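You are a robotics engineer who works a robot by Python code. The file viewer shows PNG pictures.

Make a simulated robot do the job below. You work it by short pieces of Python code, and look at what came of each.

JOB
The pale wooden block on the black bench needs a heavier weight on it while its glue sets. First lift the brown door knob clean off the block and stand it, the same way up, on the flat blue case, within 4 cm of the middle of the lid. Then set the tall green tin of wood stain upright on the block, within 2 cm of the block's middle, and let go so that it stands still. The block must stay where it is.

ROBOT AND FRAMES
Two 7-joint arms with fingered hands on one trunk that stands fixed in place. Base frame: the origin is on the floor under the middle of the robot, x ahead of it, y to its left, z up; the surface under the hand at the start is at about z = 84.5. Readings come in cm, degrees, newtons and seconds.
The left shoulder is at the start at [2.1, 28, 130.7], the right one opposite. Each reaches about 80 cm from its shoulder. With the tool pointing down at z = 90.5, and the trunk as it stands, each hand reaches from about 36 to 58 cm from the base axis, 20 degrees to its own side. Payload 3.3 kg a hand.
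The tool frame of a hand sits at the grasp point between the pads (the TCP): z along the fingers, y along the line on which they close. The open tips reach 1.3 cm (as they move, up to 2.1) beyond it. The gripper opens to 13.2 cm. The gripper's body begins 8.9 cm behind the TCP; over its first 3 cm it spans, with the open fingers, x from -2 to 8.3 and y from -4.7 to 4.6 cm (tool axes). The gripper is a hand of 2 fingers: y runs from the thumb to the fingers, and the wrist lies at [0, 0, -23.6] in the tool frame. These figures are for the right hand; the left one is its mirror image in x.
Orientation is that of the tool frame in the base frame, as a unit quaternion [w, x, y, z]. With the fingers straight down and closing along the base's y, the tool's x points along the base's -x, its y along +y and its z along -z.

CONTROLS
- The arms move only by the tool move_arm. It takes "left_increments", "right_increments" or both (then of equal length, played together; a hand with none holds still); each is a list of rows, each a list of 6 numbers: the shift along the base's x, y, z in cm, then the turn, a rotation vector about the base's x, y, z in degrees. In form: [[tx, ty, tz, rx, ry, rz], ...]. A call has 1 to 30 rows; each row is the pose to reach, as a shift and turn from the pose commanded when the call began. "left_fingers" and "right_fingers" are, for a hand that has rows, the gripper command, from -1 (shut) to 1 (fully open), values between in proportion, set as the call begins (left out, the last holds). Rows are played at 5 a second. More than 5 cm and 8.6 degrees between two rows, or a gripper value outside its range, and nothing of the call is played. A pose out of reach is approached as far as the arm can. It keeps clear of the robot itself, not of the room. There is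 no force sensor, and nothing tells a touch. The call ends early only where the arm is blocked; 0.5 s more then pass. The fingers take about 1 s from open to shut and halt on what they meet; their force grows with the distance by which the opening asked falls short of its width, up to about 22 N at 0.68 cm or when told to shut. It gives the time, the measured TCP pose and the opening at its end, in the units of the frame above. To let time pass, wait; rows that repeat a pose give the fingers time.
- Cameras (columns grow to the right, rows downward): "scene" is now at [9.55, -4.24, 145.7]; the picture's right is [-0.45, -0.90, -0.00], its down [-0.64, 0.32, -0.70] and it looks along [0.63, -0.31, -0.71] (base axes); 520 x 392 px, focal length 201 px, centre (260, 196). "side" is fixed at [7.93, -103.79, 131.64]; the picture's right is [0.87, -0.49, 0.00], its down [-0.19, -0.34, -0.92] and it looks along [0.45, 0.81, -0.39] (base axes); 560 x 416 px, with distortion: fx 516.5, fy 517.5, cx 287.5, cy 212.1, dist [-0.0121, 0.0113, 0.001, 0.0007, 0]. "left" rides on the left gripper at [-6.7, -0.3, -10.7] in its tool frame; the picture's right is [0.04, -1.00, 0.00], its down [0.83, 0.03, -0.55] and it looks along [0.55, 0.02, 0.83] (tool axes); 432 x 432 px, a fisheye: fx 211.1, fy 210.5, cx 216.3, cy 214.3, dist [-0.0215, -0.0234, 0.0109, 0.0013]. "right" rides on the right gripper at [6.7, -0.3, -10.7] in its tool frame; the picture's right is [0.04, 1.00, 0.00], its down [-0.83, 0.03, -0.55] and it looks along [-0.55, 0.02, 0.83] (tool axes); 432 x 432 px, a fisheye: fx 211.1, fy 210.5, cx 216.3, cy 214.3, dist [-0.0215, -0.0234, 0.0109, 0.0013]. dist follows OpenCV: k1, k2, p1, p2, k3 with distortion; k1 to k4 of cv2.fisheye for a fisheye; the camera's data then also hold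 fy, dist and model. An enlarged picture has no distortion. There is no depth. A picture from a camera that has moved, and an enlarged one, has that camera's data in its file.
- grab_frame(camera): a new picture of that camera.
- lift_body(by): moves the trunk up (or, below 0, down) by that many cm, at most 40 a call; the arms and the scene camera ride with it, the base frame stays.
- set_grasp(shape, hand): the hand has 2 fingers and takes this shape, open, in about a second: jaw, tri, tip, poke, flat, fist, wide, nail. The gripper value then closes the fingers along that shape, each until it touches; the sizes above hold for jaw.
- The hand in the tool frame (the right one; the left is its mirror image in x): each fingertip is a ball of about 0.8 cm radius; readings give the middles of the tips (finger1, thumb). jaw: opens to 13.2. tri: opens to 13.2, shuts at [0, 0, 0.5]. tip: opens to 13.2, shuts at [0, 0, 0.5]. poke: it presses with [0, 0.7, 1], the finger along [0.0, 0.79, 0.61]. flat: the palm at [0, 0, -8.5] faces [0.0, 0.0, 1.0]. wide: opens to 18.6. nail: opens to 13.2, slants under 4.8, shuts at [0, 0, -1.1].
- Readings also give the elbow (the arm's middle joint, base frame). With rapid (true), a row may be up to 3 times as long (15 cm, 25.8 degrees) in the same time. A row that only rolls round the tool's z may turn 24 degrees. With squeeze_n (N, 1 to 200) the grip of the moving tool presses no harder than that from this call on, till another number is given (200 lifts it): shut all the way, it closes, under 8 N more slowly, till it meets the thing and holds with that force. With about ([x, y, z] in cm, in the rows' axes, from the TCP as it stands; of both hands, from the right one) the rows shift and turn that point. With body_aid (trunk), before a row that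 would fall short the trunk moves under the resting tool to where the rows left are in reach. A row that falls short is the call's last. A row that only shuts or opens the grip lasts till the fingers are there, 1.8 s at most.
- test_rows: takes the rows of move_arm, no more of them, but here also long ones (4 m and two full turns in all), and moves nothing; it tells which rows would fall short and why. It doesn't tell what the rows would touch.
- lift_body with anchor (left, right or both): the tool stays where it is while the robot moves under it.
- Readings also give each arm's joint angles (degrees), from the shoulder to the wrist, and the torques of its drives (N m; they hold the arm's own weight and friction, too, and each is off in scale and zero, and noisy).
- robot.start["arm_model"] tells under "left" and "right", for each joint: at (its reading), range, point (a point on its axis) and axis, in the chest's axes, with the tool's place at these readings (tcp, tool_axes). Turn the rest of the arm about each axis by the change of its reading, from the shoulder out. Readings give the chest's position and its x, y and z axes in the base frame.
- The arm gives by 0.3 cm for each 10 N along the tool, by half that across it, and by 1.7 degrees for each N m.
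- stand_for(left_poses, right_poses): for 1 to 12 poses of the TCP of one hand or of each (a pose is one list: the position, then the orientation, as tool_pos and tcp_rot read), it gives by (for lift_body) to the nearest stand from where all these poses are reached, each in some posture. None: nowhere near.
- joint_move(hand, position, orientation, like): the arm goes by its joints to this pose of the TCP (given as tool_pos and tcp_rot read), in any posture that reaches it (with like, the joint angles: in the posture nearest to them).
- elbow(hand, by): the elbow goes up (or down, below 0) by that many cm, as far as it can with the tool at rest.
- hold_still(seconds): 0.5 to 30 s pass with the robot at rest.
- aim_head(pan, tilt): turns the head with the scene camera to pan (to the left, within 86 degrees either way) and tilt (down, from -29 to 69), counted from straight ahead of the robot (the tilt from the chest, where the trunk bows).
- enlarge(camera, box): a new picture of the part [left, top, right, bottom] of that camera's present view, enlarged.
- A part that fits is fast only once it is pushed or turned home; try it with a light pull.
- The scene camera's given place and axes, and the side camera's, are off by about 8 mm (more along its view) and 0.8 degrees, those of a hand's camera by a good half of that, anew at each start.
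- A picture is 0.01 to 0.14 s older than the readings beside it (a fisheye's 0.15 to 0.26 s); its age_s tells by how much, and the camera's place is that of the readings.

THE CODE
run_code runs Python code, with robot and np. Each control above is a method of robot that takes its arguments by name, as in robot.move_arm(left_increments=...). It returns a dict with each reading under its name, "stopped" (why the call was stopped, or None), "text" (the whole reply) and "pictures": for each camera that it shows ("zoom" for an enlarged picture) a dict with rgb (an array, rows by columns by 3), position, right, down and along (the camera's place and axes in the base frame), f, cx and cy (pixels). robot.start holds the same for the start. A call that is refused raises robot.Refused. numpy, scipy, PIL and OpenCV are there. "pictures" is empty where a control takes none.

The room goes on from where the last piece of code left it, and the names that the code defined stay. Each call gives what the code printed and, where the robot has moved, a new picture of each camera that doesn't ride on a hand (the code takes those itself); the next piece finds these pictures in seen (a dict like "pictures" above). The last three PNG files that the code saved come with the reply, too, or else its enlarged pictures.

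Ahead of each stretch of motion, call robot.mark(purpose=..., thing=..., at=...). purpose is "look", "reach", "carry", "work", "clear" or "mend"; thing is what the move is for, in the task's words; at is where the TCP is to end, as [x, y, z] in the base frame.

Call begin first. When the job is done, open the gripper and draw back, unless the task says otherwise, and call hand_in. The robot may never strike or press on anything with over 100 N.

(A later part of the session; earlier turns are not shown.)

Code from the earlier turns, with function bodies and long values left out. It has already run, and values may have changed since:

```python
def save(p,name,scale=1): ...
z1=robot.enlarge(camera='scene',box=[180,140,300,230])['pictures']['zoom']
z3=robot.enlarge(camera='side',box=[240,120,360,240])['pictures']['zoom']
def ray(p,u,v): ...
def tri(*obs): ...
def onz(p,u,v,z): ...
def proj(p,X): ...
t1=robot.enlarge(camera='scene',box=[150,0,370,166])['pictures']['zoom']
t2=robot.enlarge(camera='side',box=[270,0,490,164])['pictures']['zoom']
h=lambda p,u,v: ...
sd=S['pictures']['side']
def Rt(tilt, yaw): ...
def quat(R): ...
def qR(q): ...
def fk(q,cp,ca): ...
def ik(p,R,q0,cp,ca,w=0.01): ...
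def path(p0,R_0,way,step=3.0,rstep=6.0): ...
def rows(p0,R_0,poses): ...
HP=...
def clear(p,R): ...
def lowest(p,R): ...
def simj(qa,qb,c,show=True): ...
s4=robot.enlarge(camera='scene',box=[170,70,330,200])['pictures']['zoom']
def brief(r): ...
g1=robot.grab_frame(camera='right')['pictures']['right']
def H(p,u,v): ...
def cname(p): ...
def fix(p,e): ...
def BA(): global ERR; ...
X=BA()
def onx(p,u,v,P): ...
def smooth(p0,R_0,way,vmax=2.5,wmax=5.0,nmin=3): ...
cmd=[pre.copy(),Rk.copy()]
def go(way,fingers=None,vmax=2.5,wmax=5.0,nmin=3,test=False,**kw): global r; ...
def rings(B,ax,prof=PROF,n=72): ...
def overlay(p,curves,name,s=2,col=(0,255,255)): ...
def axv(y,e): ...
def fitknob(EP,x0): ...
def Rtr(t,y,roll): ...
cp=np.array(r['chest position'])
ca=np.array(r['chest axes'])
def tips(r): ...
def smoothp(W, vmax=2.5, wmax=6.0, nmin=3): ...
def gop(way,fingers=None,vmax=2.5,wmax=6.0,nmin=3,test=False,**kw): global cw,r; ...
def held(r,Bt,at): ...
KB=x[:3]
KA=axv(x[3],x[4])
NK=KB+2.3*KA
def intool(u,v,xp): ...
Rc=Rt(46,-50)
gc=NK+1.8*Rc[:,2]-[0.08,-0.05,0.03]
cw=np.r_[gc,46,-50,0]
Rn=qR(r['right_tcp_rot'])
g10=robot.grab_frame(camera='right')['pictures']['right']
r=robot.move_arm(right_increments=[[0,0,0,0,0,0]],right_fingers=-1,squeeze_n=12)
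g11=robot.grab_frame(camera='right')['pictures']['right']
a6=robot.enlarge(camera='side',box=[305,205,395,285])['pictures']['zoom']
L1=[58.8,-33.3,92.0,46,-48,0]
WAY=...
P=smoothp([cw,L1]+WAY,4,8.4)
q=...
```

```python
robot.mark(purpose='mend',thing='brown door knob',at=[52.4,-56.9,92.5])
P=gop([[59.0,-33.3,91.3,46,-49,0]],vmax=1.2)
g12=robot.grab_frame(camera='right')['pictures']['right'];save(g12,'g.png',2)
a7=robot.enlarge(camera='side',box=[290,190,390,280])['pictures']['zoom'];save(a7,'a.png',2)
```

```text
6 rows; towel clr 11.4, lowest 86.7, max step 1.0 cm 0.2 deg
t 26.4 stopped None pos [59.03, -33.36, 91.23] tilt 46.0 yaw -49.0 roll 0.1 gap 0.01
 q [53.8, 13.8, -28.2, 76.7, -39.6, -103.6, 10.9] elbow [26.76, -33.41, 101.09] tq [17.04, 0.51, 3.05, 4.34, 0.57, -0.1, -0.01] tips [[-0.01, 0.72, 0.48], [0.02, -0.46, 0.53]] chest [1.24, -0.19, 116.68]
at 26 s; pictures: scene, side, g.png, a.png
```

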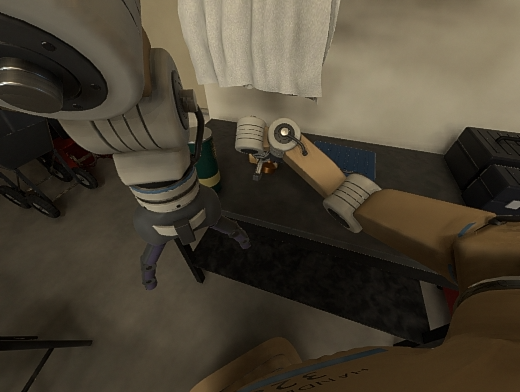

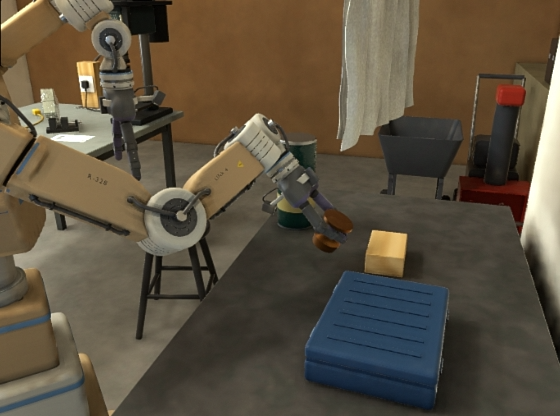

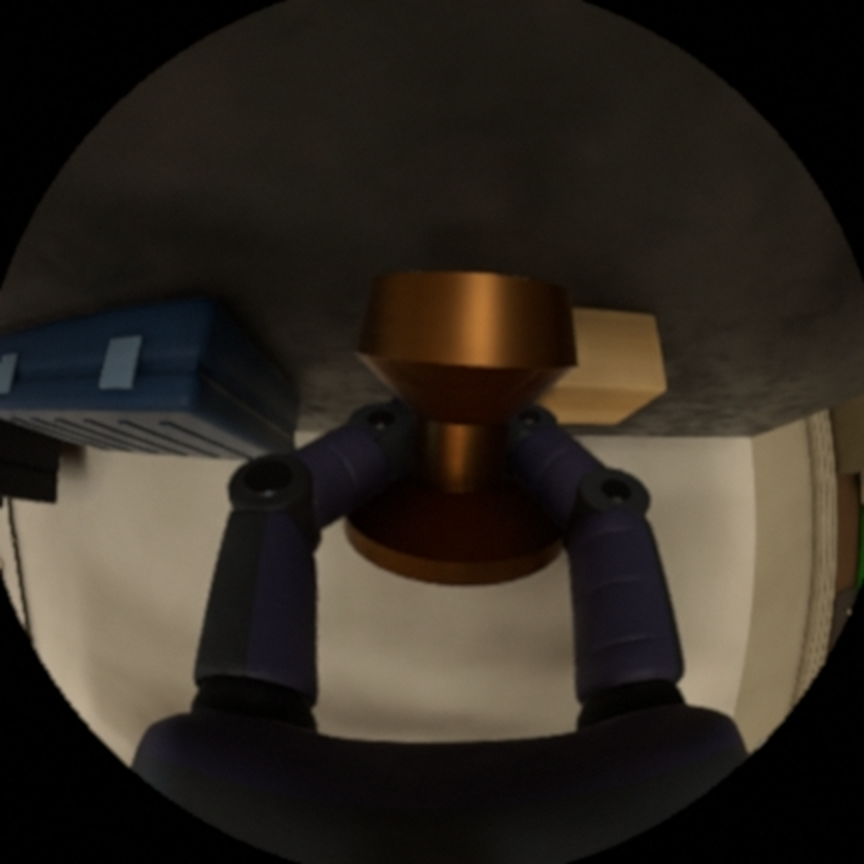

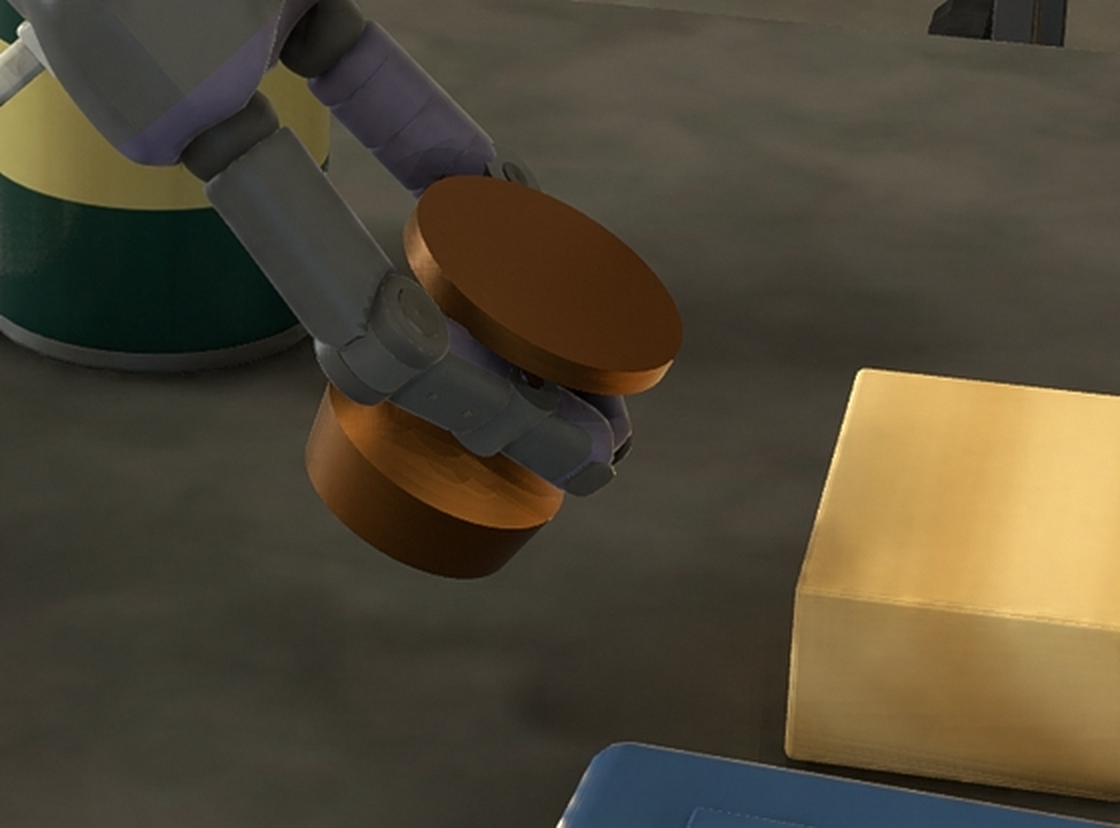

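```python
WAY=[[54.5,-36.5,94.5,46,-41,20],[49.5,-43,95.5,46,-30,60],[46.5,-50,96,45,-22,108],[48,-55.5,96,40,-20,152],[52.2,-56.9,95.2,33,-20,180]]
P=gop(WAY,vmax=3,wmax=7)
g13=robot.grab_frame(camera='right')['pictures']['right'];save(g13,'g.png',2)
u,v=proj(sd,[50.6,-56.3,94]);a8=robot.enlarge(camera='side',box=[int(u-70),int(v-60),int(u+70),int(v+60)])['pictures']['zoom'];save(a8,'a.png',2)
u,v=proj(s4,[50.6,-56.3,94]);b8=robot.enlarge(camera='scene',box=[300,110,390,190])['pictures']['zoom'];save(b8,'b.png',2)
```

```text
27 rows; towel clr 7.0, lowest 89.4, max step 2.7 cm 6.9 deg
t 32.1 stopped None pos [52.19, -56.84, 95.29] tilt 33.1 yaw -20.3 roll -0.0 gap 0.01
 q [42.0, -3.4, 50.5, 105.7, 7.5, -80.3, 45.0] elbow [23.07, -28.68, 95.51] tq [12.65, 5.87, -5.0, 4.32, -0.64, 0.69, 0.01] tips [[-0.01, 0.72, 0.48], [-0.04, -0.4, 0.36]] chest [1.11, -0.2, 116.63]
at 32 s; pictures: scene, side, g.png, a.png, b.png
```

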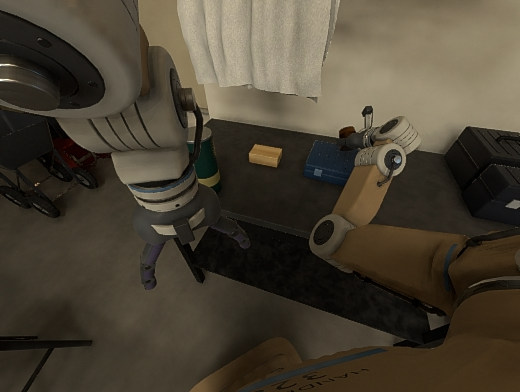

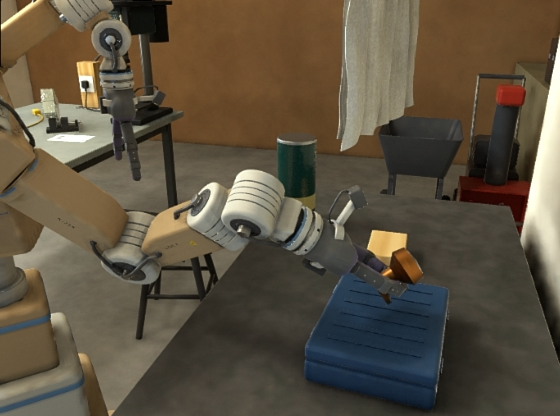

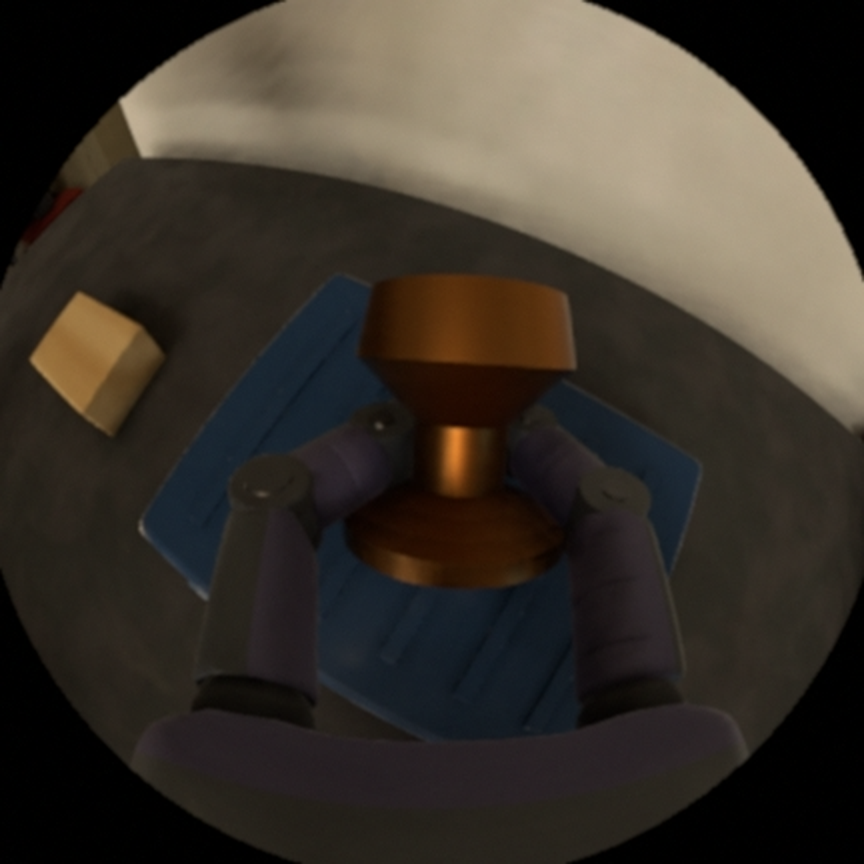

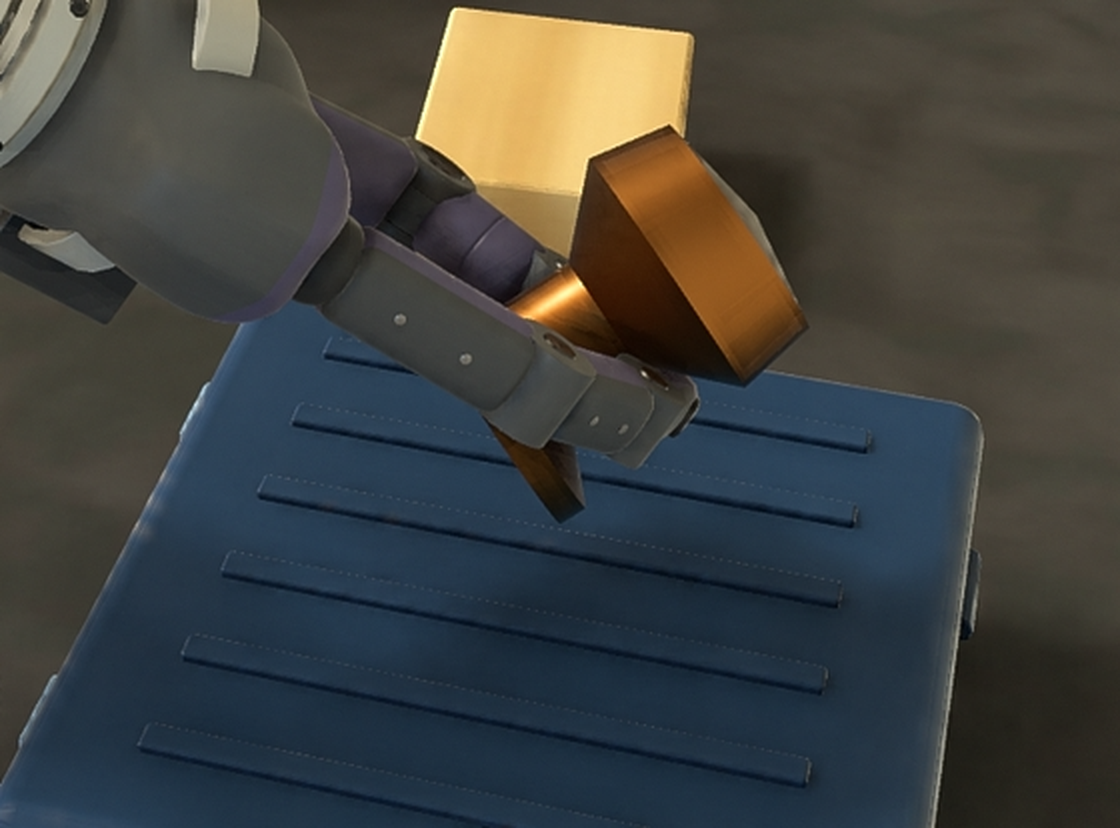

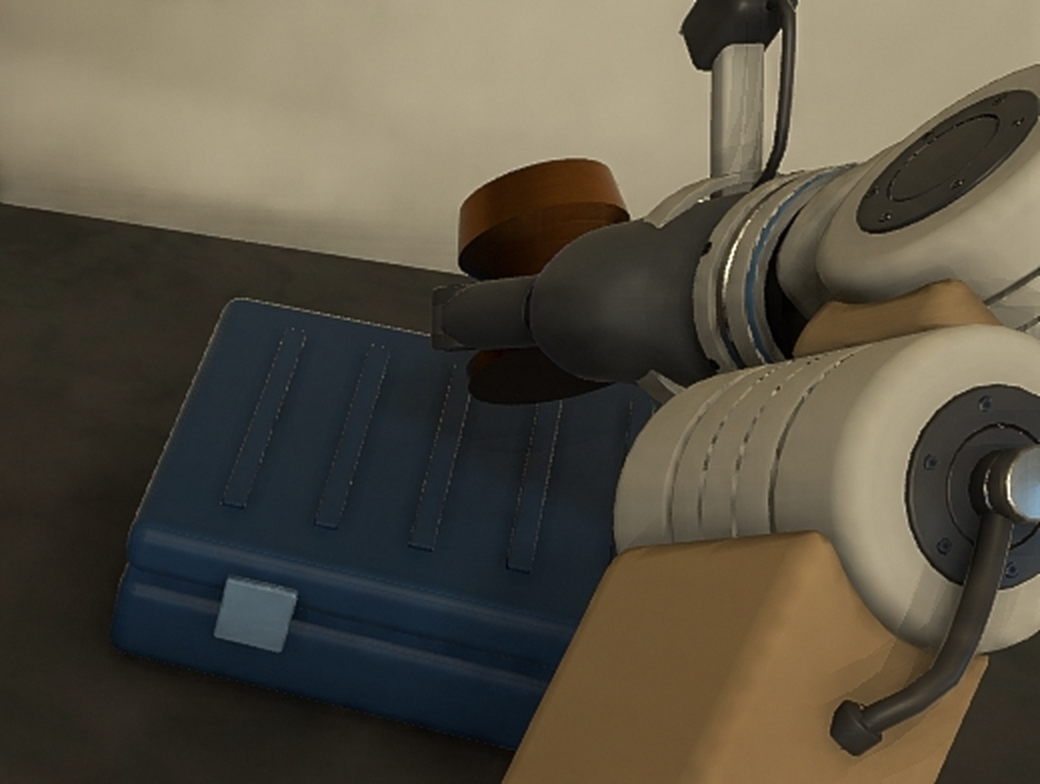

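```python
A8=fix(a8,ERR['side']);B8=fix(b8,ERR['scene']);G13=fix(g13,ERR['right'])
Pn=np.array(r['right_tool_pos']);Rn=qR(r['right_tcp_rot'])
EP=[(A8,4,590,158),(A8,4,744,386),(A8,5,671,125),(A8,5,809,326),(A8,0,562,522),(A8,1,585,507),(A8,3,571,262),(A8,0,510,460),
    (B8,4,459,255),(B8,4,560,202),(B8,5,570,158),(B8,5,460,205),(B8,0,520,404),(B8,0,468,385),
    (G13,4,360,348),(G13,4,576,364),(G13,4,465,368),(G13,5,375,283),(G13,5,569,294),(G13,5,465,274),(G13,0,455,589),(G13,1,344,525),(G13,3,460,425),(G13,2,460,499)]
at0=np.array([np.cos(.35),0,np.sin(.35)]);ax0=Rn@at0;B0=Pn+Rn@np.array([0,0,-2.0])-2.3*ax0
x=fitknob(EP,np.r_[B0,np.arctan2(ax0[1],ax0[0]),np.arcsin(ax0[2])])
KB=x[:3];KA=axv(x[3],x[4]);NK=KB+2.3*KA;print(KB.round(2),np.degrees(x[3:]).round(1),'neck',NK.round(2))
nt=Rn.T@(NK-Pn);at=Rn.T@KA;print('neck in tool',nt.round(2),'axis',at.round(3),'lean',np.degrees(np.arctan2(at[2],at[0])))
ribs=[np.linspace(X['c1'],X['c2'],12),np.linspace(X['c3'],X['c4'],12)]
overlay(A8,rings(KB,KA,n=30)+ribs,'a.png');overlay(G13,rings(KB,KA,n=30)+ribs,'g.png')
```

```text
rms px 3.9
[ 48.98 -56.17  95.17] [-21.4  34.2] neck [ 50.75 -56.86  96.47]
neck in tool [ 0.25  0.52 -1.77] axis [0.922 0.016 0.386] lean 22.696064216141426
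at 32 s; pictures: a.png, g.png
```

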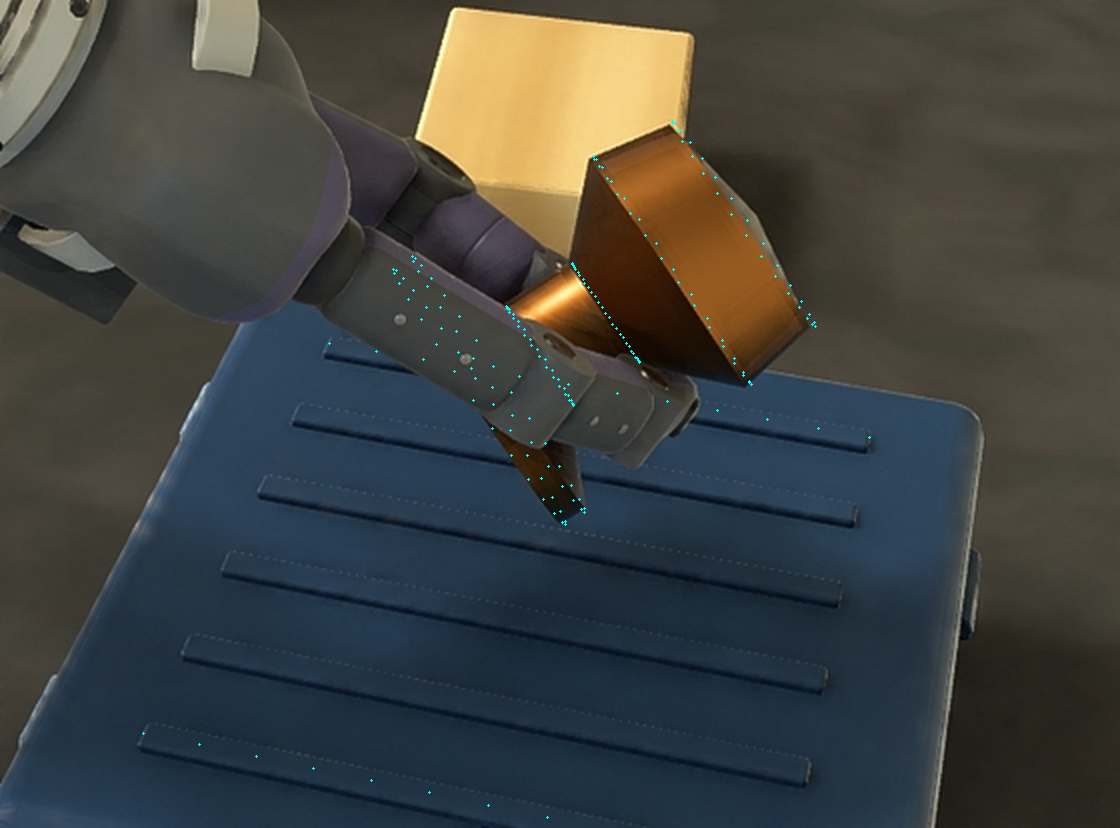

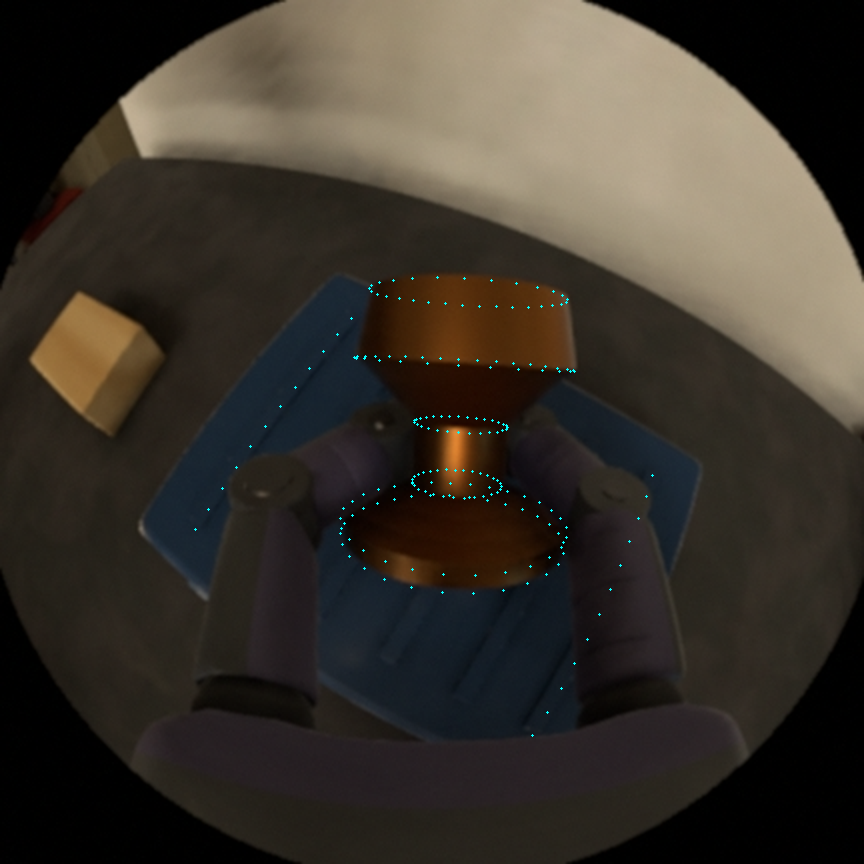

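```python
yw=-44;tl=6.5
hd=np.array([np.cos(np.radians(yw)),np.sin(np.radians(yw)),0])
Cn=np.array([49.85,-55.35,90.5]);rim=Cn+3.0*hd
ntu=np.array([0.2,0.4,-1.8])
def wp(al,up=0,t=tl,y=yw):
    a=np.radians(al);neck=rim+(-3*np.cos(a)+2.3*np.sin(a))*hd+np.array([0,0,3*np.sin(a)+2.3*np.cos(a)+up])
    return np.r_[neck-Rtr(t,y,180)@ntu,t,y,180]
W1=[wp(29,1.6,14,-38),wp(29,0.5),wp(29,-0.1)]
W2=[wp(20,-0.1),wp(10,-0.05),wp(0,-0.05)]
print(np.round(W1+W2,2))
P=smoothp([cw]+W1,1.0,5.0)+[(w[:3],Rtr(*w[3:])) for w in [wp(24,-.1),wp(18,-.1),wp(12,-.08),wp(6,-.05),wp(2,-.05),wp(0,-.05)]]
print(len(P),robot.test_rows(right_increments=rows(cmd[0],cmd[1],P))['text'])
q=np.array(r['right_joint angles'])
for p,R in P[::3]+[P[-1]]:
    q,e=ik(p,R,q,cp,ca);F=fk(q,cp,ca)[2];print(p.round(1),q.round(0),round(e,2),F[3].round(0),F[4].round(0),F[5].round(0))
p,R=P[-1]
for a_ in ([-2.2,4.6,-9],[-2.2,-4.6,-9],[-4.3,1.3,-11],[-4.3,-1.3,-11]):
    w=p+R@a_;print(a_,w.round(1),'from middle toward near edge',((w-[50.66,-56.28,0])@[-0.655,0.756,0]).round(1))
```

```text
[[ 52.51 -57.12  94.94  14.   -38.   180.  ]
 [ 52.47 -57.32  94.06   6.5  -44.   180.  ]
 [ 52.47 -57.32  93.46   6.5  -44.   180.  ]
 [ 52.09 -56.96  93.18   6.5  -44.   180.  ]
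 [ 51.72 -56.6   92.83   6.5  -44.   180.  ]
 [ 51.4  -56.29  92.35   6.5  -44.   180.  ]]
17 every row is in reach
right fingertips at the last pose, as now bent (base frame): [[51.3, -57.1, 92.3], [52.0, -56.3, 92.3]]
[ 52.2 -56.9  95.2] [ 42.  -4.  51. 104.   7. -78.  45.] 0.0 [ 23. -28.  96.] [ 32. -44. 105.] [ 34. -50. 108.]
[ 52.4 -57.   95.1] [ 39. -12.  52. 107.   7. -61.  47.] 0.01 [ 22. -24.  95.] [ 31. -40. 102.] [ 34. -46. 105.]
[ 52.5 -57.1  94.9] [ 35. -18.  53. 104.   5. -36.  51.] 0.01 [ 20. -21.  94.] [ 31. -37.  98.] [ 35. -43. 100.]
[ 52.5 -57.3  93.6] [ 33. -20.  53.  98.   3. -20.  53.] 0.01 [ 19. -20.  93.] [ 32. -35.  95.] [ 36. -41.  96.]
[ 52.  -56.9  93.1] [ 31. -20.  51.  99.   3. -20.  55.] 0.0 [ 18. -20.  93.] [ 31. -35.  95.] [ 35. -41.  96.]
[ 51.5 -56.3  92.5] [ 28. -20.  49. 100.   4. -19.  57.] 0.0 [ 17. -20.  92.] [ 31. -34.  94.] [ 35. -40.  95.]
[ 51.4 -56.3  92.3] [ 28. -20.  49. 100.   4. -19.  57.] 0.0 [ 17. -20.  92.] [ 30. -34.  94.] [ 35. -40.  95.]
[-2.2, 4.6, -9] [ 41.6 -53.2  91.2] from middle toward near edge 8.3
[-2.2, -4.6, -9] [ 48.  -46.6  91.2] from middle toward near edge 9.1
[-4.3, 1.3, -11] [ 42.3 -49.3  89.3] from middle toward near edge 10.8
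[-4.3, -1.3, -11] [ 44.1 -47.4  89.3] from middle toward near edge 11.0
at 32 s; pictures: scene, side
```

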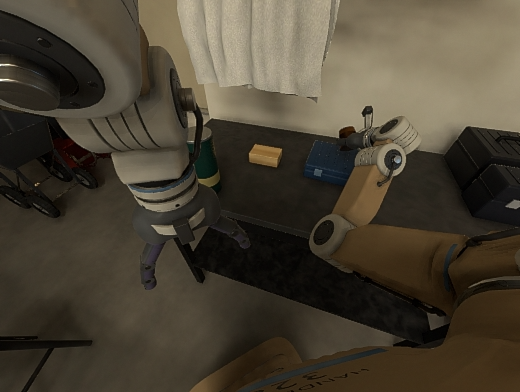

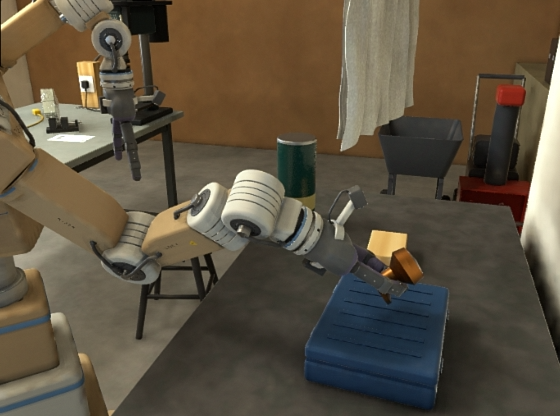

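```python
wf=wp(0,0.05)
P=smoothp([cw]+W1,1.0,5.0)+[(w[:3],Rtr(*w[3:])) for w in [wp(24,-.1),wp(18,-.1),wp(12,-.05),wp(6,0),wp(2,0.02),wf]]
robot.mark(purpose='carry',thing='brown door knob',at=[float(v) for v in wf[:3]])
r=robot.move_arm(right_increments=rows(cmd[0],cmd[1],P));cmd[0],cmd[1]=P[-1];cw=wf.copy();brief(r)
g14=robot.grab_frame(camera='right')['pictures']['right'];save(g14,'g.png',2)
a9=robot.enlarge(camera='side',box=[290,235,440,355])['pictures']['zoom'];save(a9,'a.png',2)
b9=robot.enlarge(camera='scene',box=[295,115,385,195])['pictures']['zoom'];save(b9,'b.png',2)
```

```text
t 35.8 stopped None pos [51.45, -56.37, 92.46] tilt 6.6 yaw -44.0 roll -0.1 gap 0.01
 q [19.0, -10.9, 31.5, 101.3, 18.0, -21.0, 66.7] elbow [13.5, -24.0, 89.62] tq [9.11, 1.78, -2.82, 5.05, -0.42, 0.65, -0.09] tips [[-0.01, 0.72, 0.48], [-0.04, -0.4, 0.36]] chest [1.17, -0.19, 116.61]
at 36 s; pictures: scene, side, g.png, a.png, b.png
```

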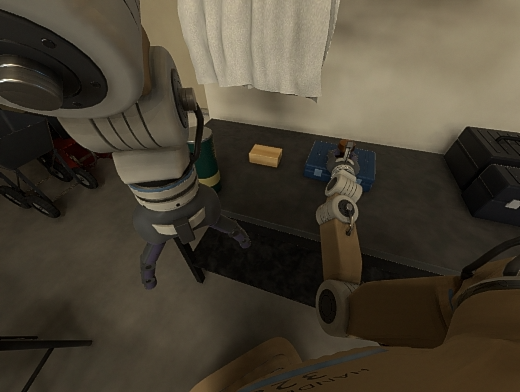

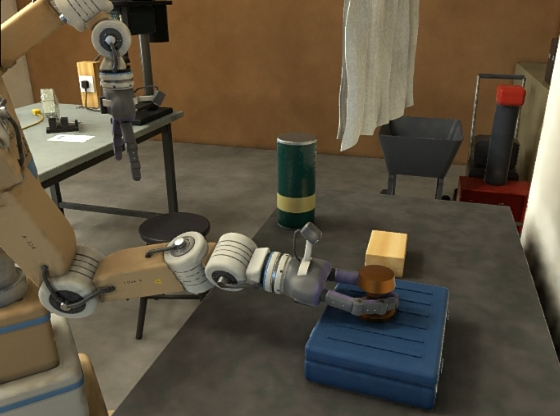

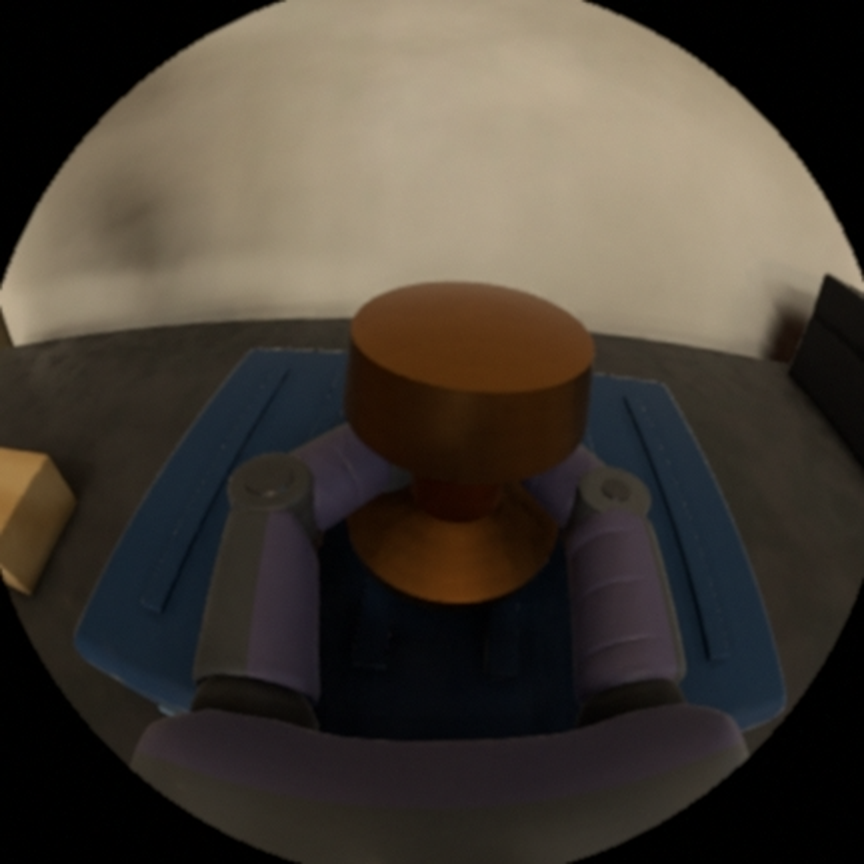

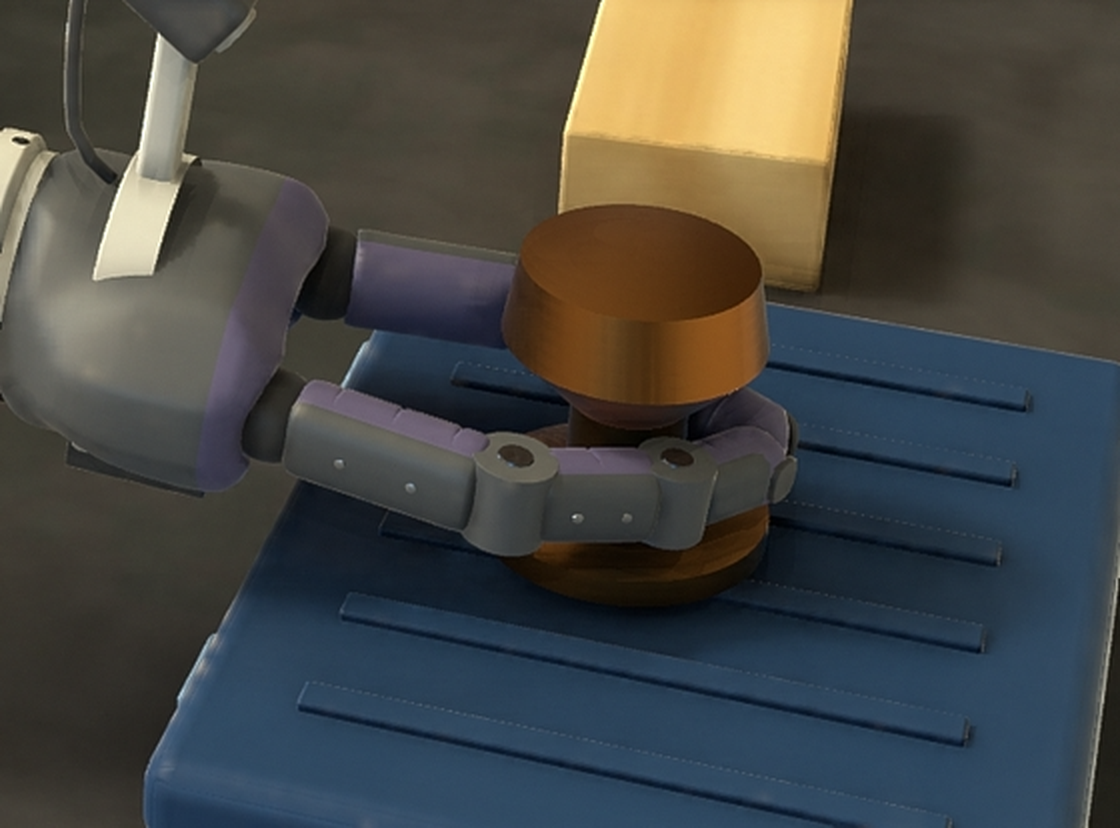

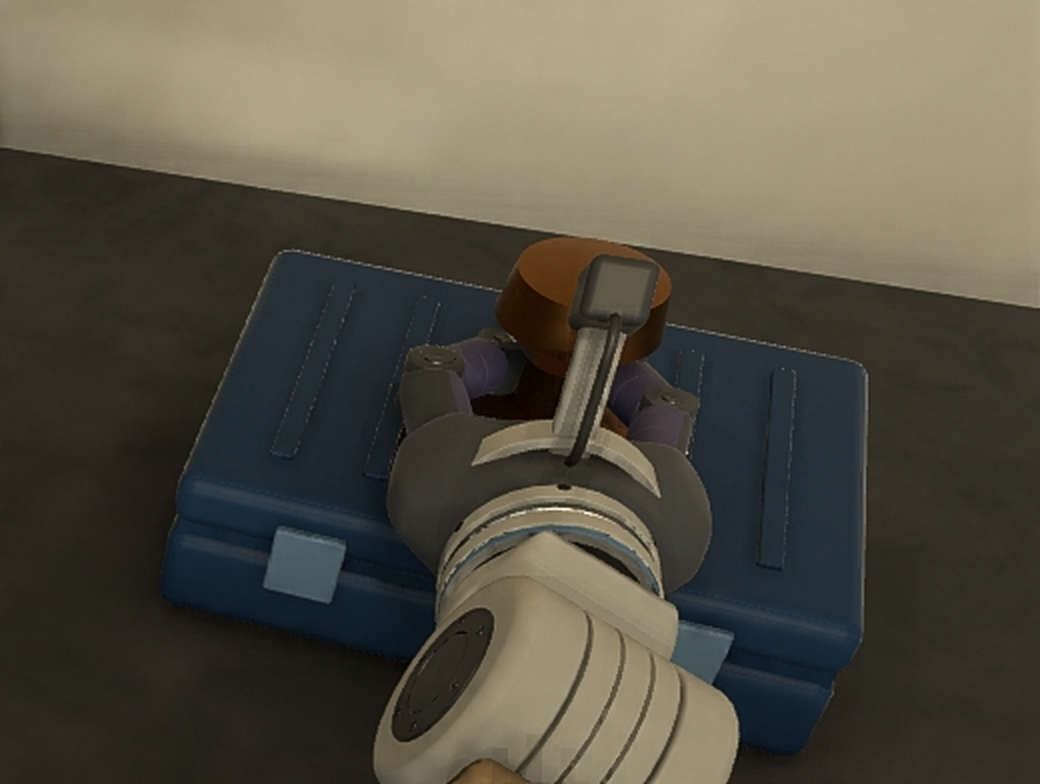

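```python
G1=fix(g1,ERR['right']);S4=fix(s4,ERR['scene']);T2=fix(t2,ERR['side']);T1=fix(t1,ERR['scene'])
def dens(L,n=8): L=np.array(L,float);return np.vstack([np.linspace(L[i],L[i+1],n,endpoint=False) for i in range(len(L)-1)]+[L[-1:]])
def match(pA,LA,pB,LB):
    RB=[ray(pB,u/2,v/2) for u,v in dens(LB,20)];out=[]
    for u,v in LA:
        o,d=ray(pA,u/2,v/2);best=None
        for o2,d2 in RB:
            n=np.cross(d,d2);dist=abs((o2-o)@n)/np.linalg.norm(n)
            t=np.cross(o2-o,d2)@n/(n@n)
            if t>0 and (best is None or dist<best[0]): best=(dist,o+d*t)
        out.append(best[1]);print((u,v),best[1].round(1),round(best[0],2))
    return np.array(out)
print('front flap');Hf=match(G1,[(320,728),(370,694),(420,685),(440,650),(495,598),(545,575),(578,530),(597,483)],S4,[(207,89),(325,81),(334,105),(420,100),(515,86),(535,92),(550,112),(620,130),(700,143),(840,165),(949,160)])
print('back flap');Hb=match(G1,[(303,692),(345,675),(383,660),(388,622),(425,607),(460,592),(465,572),(505,562),(508,535)],T2,[(362,764),(438,728),(452,683),(524,682),(535,645),(603,622),(606,609),(678,580),(684,545),(728,530)])
Z3=fix(z3,ERR['side']);Z1=fix(z1,ERR['scene'])
TP=[(0,4.05),(19.9,4.05)]
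TB=np.r_[X['T'][:2],84.5]
overlay(Z3,rings(TB,np.array([0,0,1.]),TP,60),'a.png');overlay(Z1,rings(TB,np.array([0,0,1.]),TP,60),'b.png');overlay(G1,rings(TB,np.array([0,0,1.]),TP,40),'g.png')
```

```text
front flap
(320, 728) [ 54.7 -39.2 111.7] 0.0
(370, 694) [ 57.2 -37.5 111.6] 0.03
(420, 685) [ 58.5 -35.2 111.9] 0.04
(440, 650) [ 60.9 -34.4 111.6] 0.07
(495, 598) [ 66.3 -31.1 111.6] 0.0
(545, 575) [ 69.8 -27.1 112. ] 0.02
(578, 530) [ 75.9 -23.1 111.1] 0.01
(597, 483) [ 84.2 -18.8 109.6] 0.07
back flap
(303, 692) [ 56.4 -40.4 111.2] 0.01
(345, 675) [ 57.7 -38.7 111. ] 0.0
(383, 660) [ 59.1 -37.1 110.9] 0.01
(388, 622) [ 64.1 -37.6 112.3] 0.0
(425, 607) [ 64.8 -35.4 111.5] 0.01
(460, 592) [ 65.5 -33.4 110.7] 0.01
(465, 572) [ 68.9 -33.  111.2] 0.01
(505, 562) [ 67.8 -30.5 109.8] 0.01
(508, 535) [ 78.3 -28.8 112.8] 0.0
at 36 s; pictures: a.png, b.png, g.png
```

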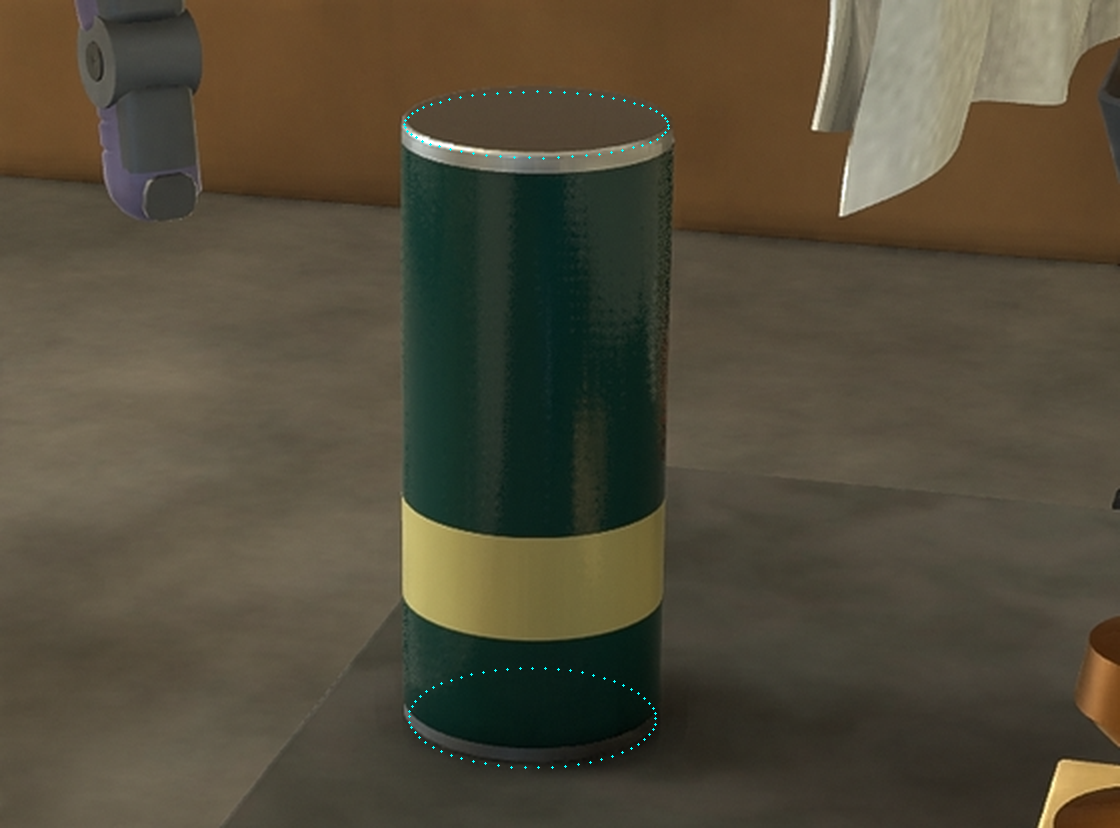

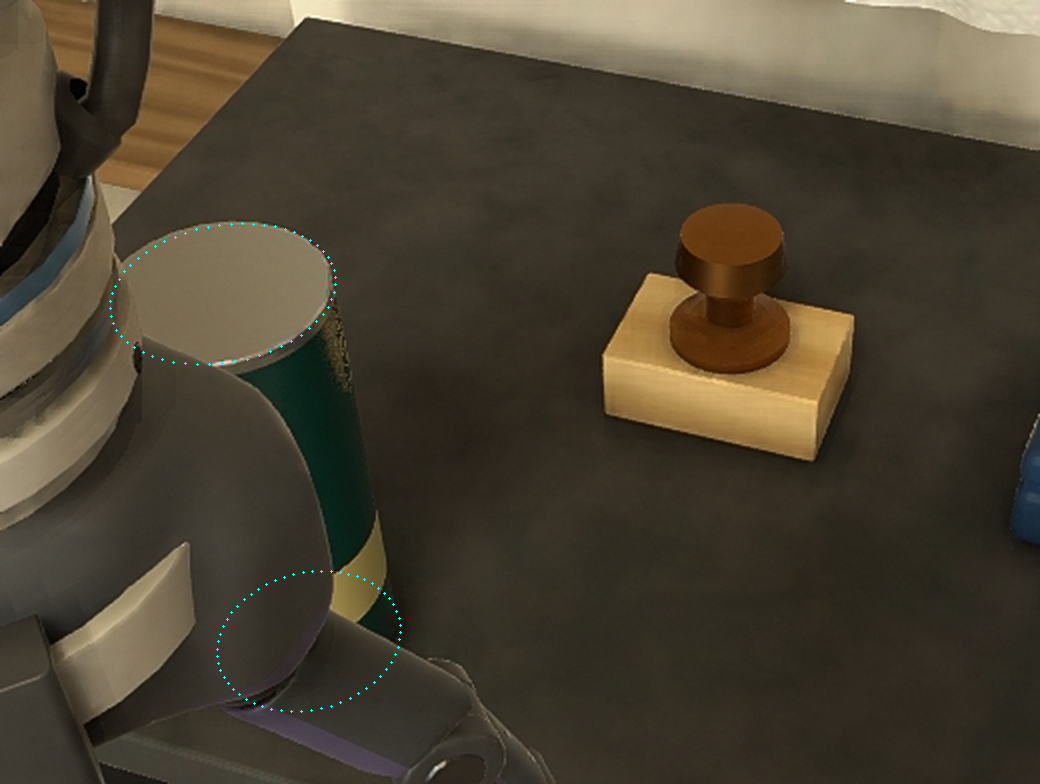

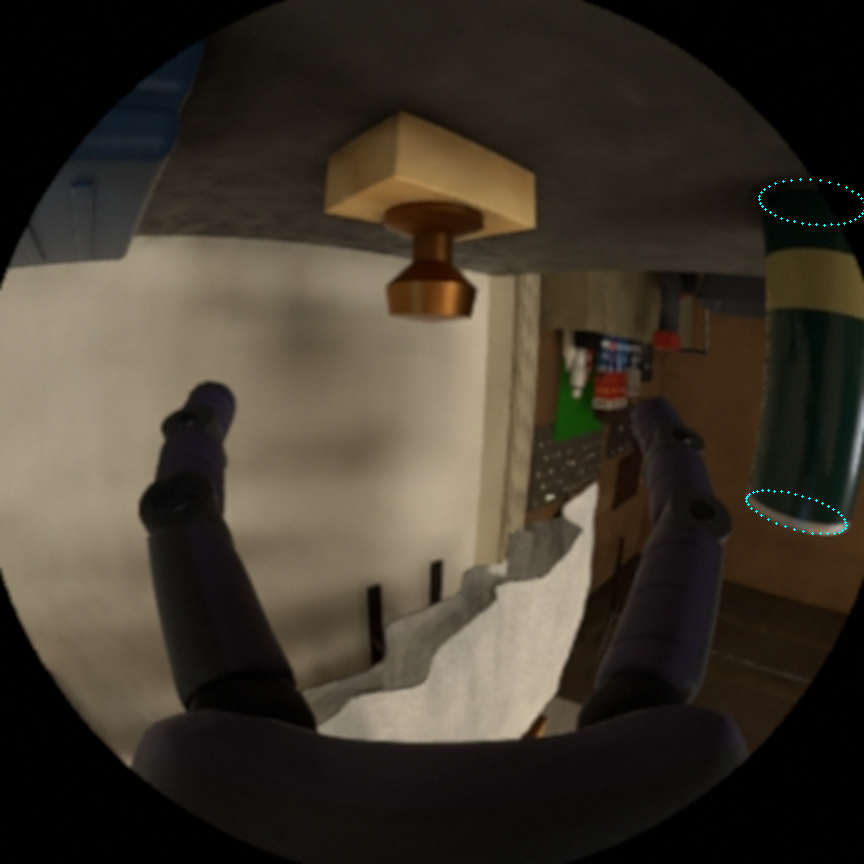

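```python
robot.mark(purpose='clear',thing='brown door knob',at=[45.3,-50.4,95.5])
r=robot.set_grasp(shape='jaw',hand='right');brief(r)
TC=np.array([62.3,-11.5]);hy=22;hd=np.array([np.cos(np.radians(hy)),np.sin(np.radians(hy))])
pre_t=np.r_[TC-8.5*hd,97.3,2,hy,0]
WAY=[[48.3,-53.3,93.3,7,-44,180],[45.8,-49.8,96.0,9,-41,172],[48.5,-41,97.3,8,-25,130],[52,-31,97.5,6,-5,75],[53.3,-21,97.5,4,12,25],pre_t]
P=gop(WAY,vmax=3.0,wmax=8.0,test=True)
def hp_all(p,R): return [(p+R@np.array(a),rr) for a,rr in HP+[([0,5.8,-5],1.2),([0,-5.8,-5],1.2),([0,7,-1.5],1.1),([0,-7,-1.5],1.1)]]
def cylclr(p,R,c,rad,z0,z1):
    out=9e9
    for w,rr in hp_all(p,R):
        dr=np.linalg.norm(w[:2]-c)-rad;dz=max(z0-w[2],w[2]-z1)
        out=min(out,(np.hypot(max(dr,0),max(dz,0)) if max(dr,dz)>0 else max(dr,dz))-rr)
    return out
def boxclr(p,R,c,ang,hx,hy_,z1):
    out=9e9;e1=np.array([np.cos(ang),np.sin(ang)]);e2=np.array([-e1[1],e1[0]])
    for w,rr in hp_all(p,R):
        d=np.maximum([abs((w[:2]-c)@e1)-hx,abs((w[:2]-c)@e2)-hy_,w[2]-z1],0);out=min(out,np.linalg.norm(d)-rr)
    return out
q=np.array(r['right_joint angles'])
for p,R in P:
    q,e=ik(p,R,q,cp,ca)
    print(p.round(1),q.round(0),round(e,2),'towel %.1f knob %.1f case %.1f tin %.1f low %.1f'%(clear(p,R),cylclr(p,R,np.array([49.9,-55.4]),3,90.5,96.8),boxclr(p,R,np.array([50.66,-56.28]),np.radians(41),11.5,8.7,90.5),cylclr(p,R,TC,4.15,84,104.4),lowest(p,R)))
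a10=robot.enlarge(camera='side',box=[290,235,440,355])['pictures']['zoom'];save(a10,'a.png',2)
```

```text
t 36.7 stopped None pos [51.43, -56.37, 92.45] tilt 6.6 yaw -44.0 roll -0.1 gap 12.31
 q [18.9, -10.9, 31.5, 101.3, 18.0, -21.1, 66.7] elbow [13.5, -24.0, 89.62] tq [9.75, 2.05, -2.67, 4.79, -0.67, 0.59, -0.05] tips [[-0.02, 6.73, 0.71], [-0.03, -7.05, 0.67]] chest [1.16, -0.2, 116.61]
30 rows; towel clr 5.8, lowest 88.1, max step 3.3 cm 8.6 deg
right hand would fall short: row 28 (row 28: the arm would meet the robot's body; short by 1.0 cm and 262.0 degrees; another posture of the arm reaches the last pose; with body_aid the robot looks for a place from which the rows are in reach)
right fingertips at the last pose, as now bent (base frame): [[52.3, -7.8, 97.3], [57.7, -21.2, 97.3]]
[ 50.9 -55.9  92.5] [ 18. -11.  31. 101.  18. -21.  67.] 0.0 towel 12.3 knob 2.0 case 0.9 tin 30.7 low 89.4
[ 49.6 -54.7  92.8] [ 16. -14.  31. 106.  19. -22.  65.] 0.0 towel 12.5 knob 2.9 case 1.3 tin 30.8 low 89.7
[ 47.8 -52.7  93.6] [ 13. -17.  29. 113.  21. -24.  61.] 0.0 towel 12.6 knob 3.6 case 2.1 tin 30.9 low 90.7
[ 46.1 -50.6  95.5] [ 11. -20.  25. 122.  23. -31.  52.] 0.01 towel 12.3 knob 4.5 case 3.4 tin 30.0 low 93.0
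[ 45.8 -48.8  96.2] [  9. -20.  22. 125.  26. -33.  45.] 0.01 towel 12.0 knob 4.3 case 3.4 tin 28.5 low 93.7
[ 46.1 -47.2  96.6] [  7. -20.  19. 126.  25. -34.  39.] 0.0 towel 11.8 knob 4.1 case 3.6 tin 27.0 low 93.4
[ 46.6 -45.7  96.9] [  6. -20.  17. 127.  24. -35.  32.] 0.0 towel 11.8 knob 4.4 case 3.9 tin 25.8 low 92.8
[ 47.2 -44.3  97.1] [  5. -18.  15. 128.  23. -37.  27.] 0.0 towel 12.2 knob 5.1 case 4.4 tin 24.7 low 92.1
[ 47.8 -42.9  97.2] [  4. -17.  14. 128.  21. -38.  21.] 0.0 towel 11.7 knob 6.2 case 4.9 tin 23.8 low 91.5
[ 48.3 -41.5  97.3] [  3. -15.  12. 128.  20. -38.  16.] 0.0 towel 9.6 knob 7.6 case 5.5 tin 22.9 low 90.8
[ 48.8 -40.1  97.3] [  2. -14.  10. 128.  18. -39.  11.] 0.0 towel 7.8 knob 9.3 case 6.2 tin 21.7 low 90.3
[ 49.3 -38.8  97.4] [  1. -12.   9. 128.  17. -39.   7.] 0.0 towel 6.5 knob 11.2 case 6.8 tin 20.7 low 89.9
[ 49.8 -37.5  97.4] [  1. -10.   7. 128.  15. -40.   3.] 0.0 towel 5.8 knob 13.2 case 7.2 tin 19.8 low 89.5
[ 50.3 -36.2  97.4] [  0.  -8.   6. 127.  13. -40.  -1.] 0.0 towel 6.0 knob 15.2 case 7.5 tin 19.1 low 89.3
[ 50.8 -34.9  97.5] [  0.  -6.   5. 127.  11. -40.  -5.] 0.0 towel 6.6 knob 17.4 case 7.8 tin 18.5 low 89.1
[ 51.3 -33.6  97.5] [  0.  -4.   3. 126.   9. -40.  -9.] 0.0 towel 7.7 knob 17.9 case 8.0 tin 18.0 low 89.1
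[ 51.7 -32.3  97.5] [  0.  -1.   2. 126.   8. -40. -14.] 0.0 towel 9.1 knob 18.2 case 8.3 tin 17.0 low 89.2
[ 52.  -31.   97.5] [  0.   1.   0. 125.   6. -39. -18.] 0.0 towel 10.8 knob 18.7 case 8.6 tin 14.7 low 89.3
[ 52.2 -29.6  97.5] [  0.   3.  -1. 125.   5. -39. -22.] 0.0 towel 12.8 knob 19.1 case 9.0 tin 12.6 low 89.7
[ 52.4 -28.2  97.5] [  1.   4.  -3. 124.   3. -38. -27.] 0.0 towel 14.8 knob 19.6 case 9.4 tin 10.6 low 90.1
[ 52.6 -26.8  97.5] [  1.   6.  -5. 124.   2. -38. -32.] 0.0 towel 16.9 knob 20.2 case 10.0 tin 8.9 low 90.6
[ 52.8 -25.3  97.5] [  2.   8.  -6. 123.   1. -37. -38.] 0.0 towel 18.8 knob 21.0 case 10.8 tin 7.4 low 91.0
[ 52.9 -23.8  97.5] [  2.   9.  -8. 122.   0. -36. -43.] 0.0 towel 18.8 knob 21.8 case 11.8 tin 6.2 low 90.4
[ 53.1 -22.3  97.5] [  3.  11. -10. 121.  -1. -35. -48.] 0.0 towel 18.5 knob 22.9 case 13.1 tin 5.4 low 89.8
[ 53.4 -20.7  97.5] [  5.  12. -12. 120.  -2. -34. -53.] 0.0 towel 18.3 knob 24.2 case 14.4 tin 5.0 low 89.3
[ 53.6 -18.9  97.5] [  6.  13. -14. 119.  -3. -32. -59.] 0.0 towel 18.2 knob 25.6 case 16.0 tin 4.9 low 88.8
[ 54.  -17.1  97.4] [  8.  14. -17. 117.  -4. -30. -64.] 0.0 towel 18.4 knob 27.1 case 17.8 tin 5.1 low 88.5
[ 54.2 -15.8  97.3] [  9.  15. -18. 115.  -4. -29. -68.] 0.0 towel 18.7 knob 28.0 case 19.2 tin 5.5 low 88.2
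[ 54.4 -15.   97.3] [ 10.  15. -19. 114.  -5. -28. -70.] 0.0 towel 18.9 knob 28.3 case 20.0 tin 5.8 low 88.1
[ 54.4 -14.7  97.3] [ 11.  15. -20. 114.  -5. -28. -71.] 0.0 towel 19.0 knob 28.3 case 20.3 tin 5.8 low 88.1
at 37 s; pictures: scene, side, a.png
```

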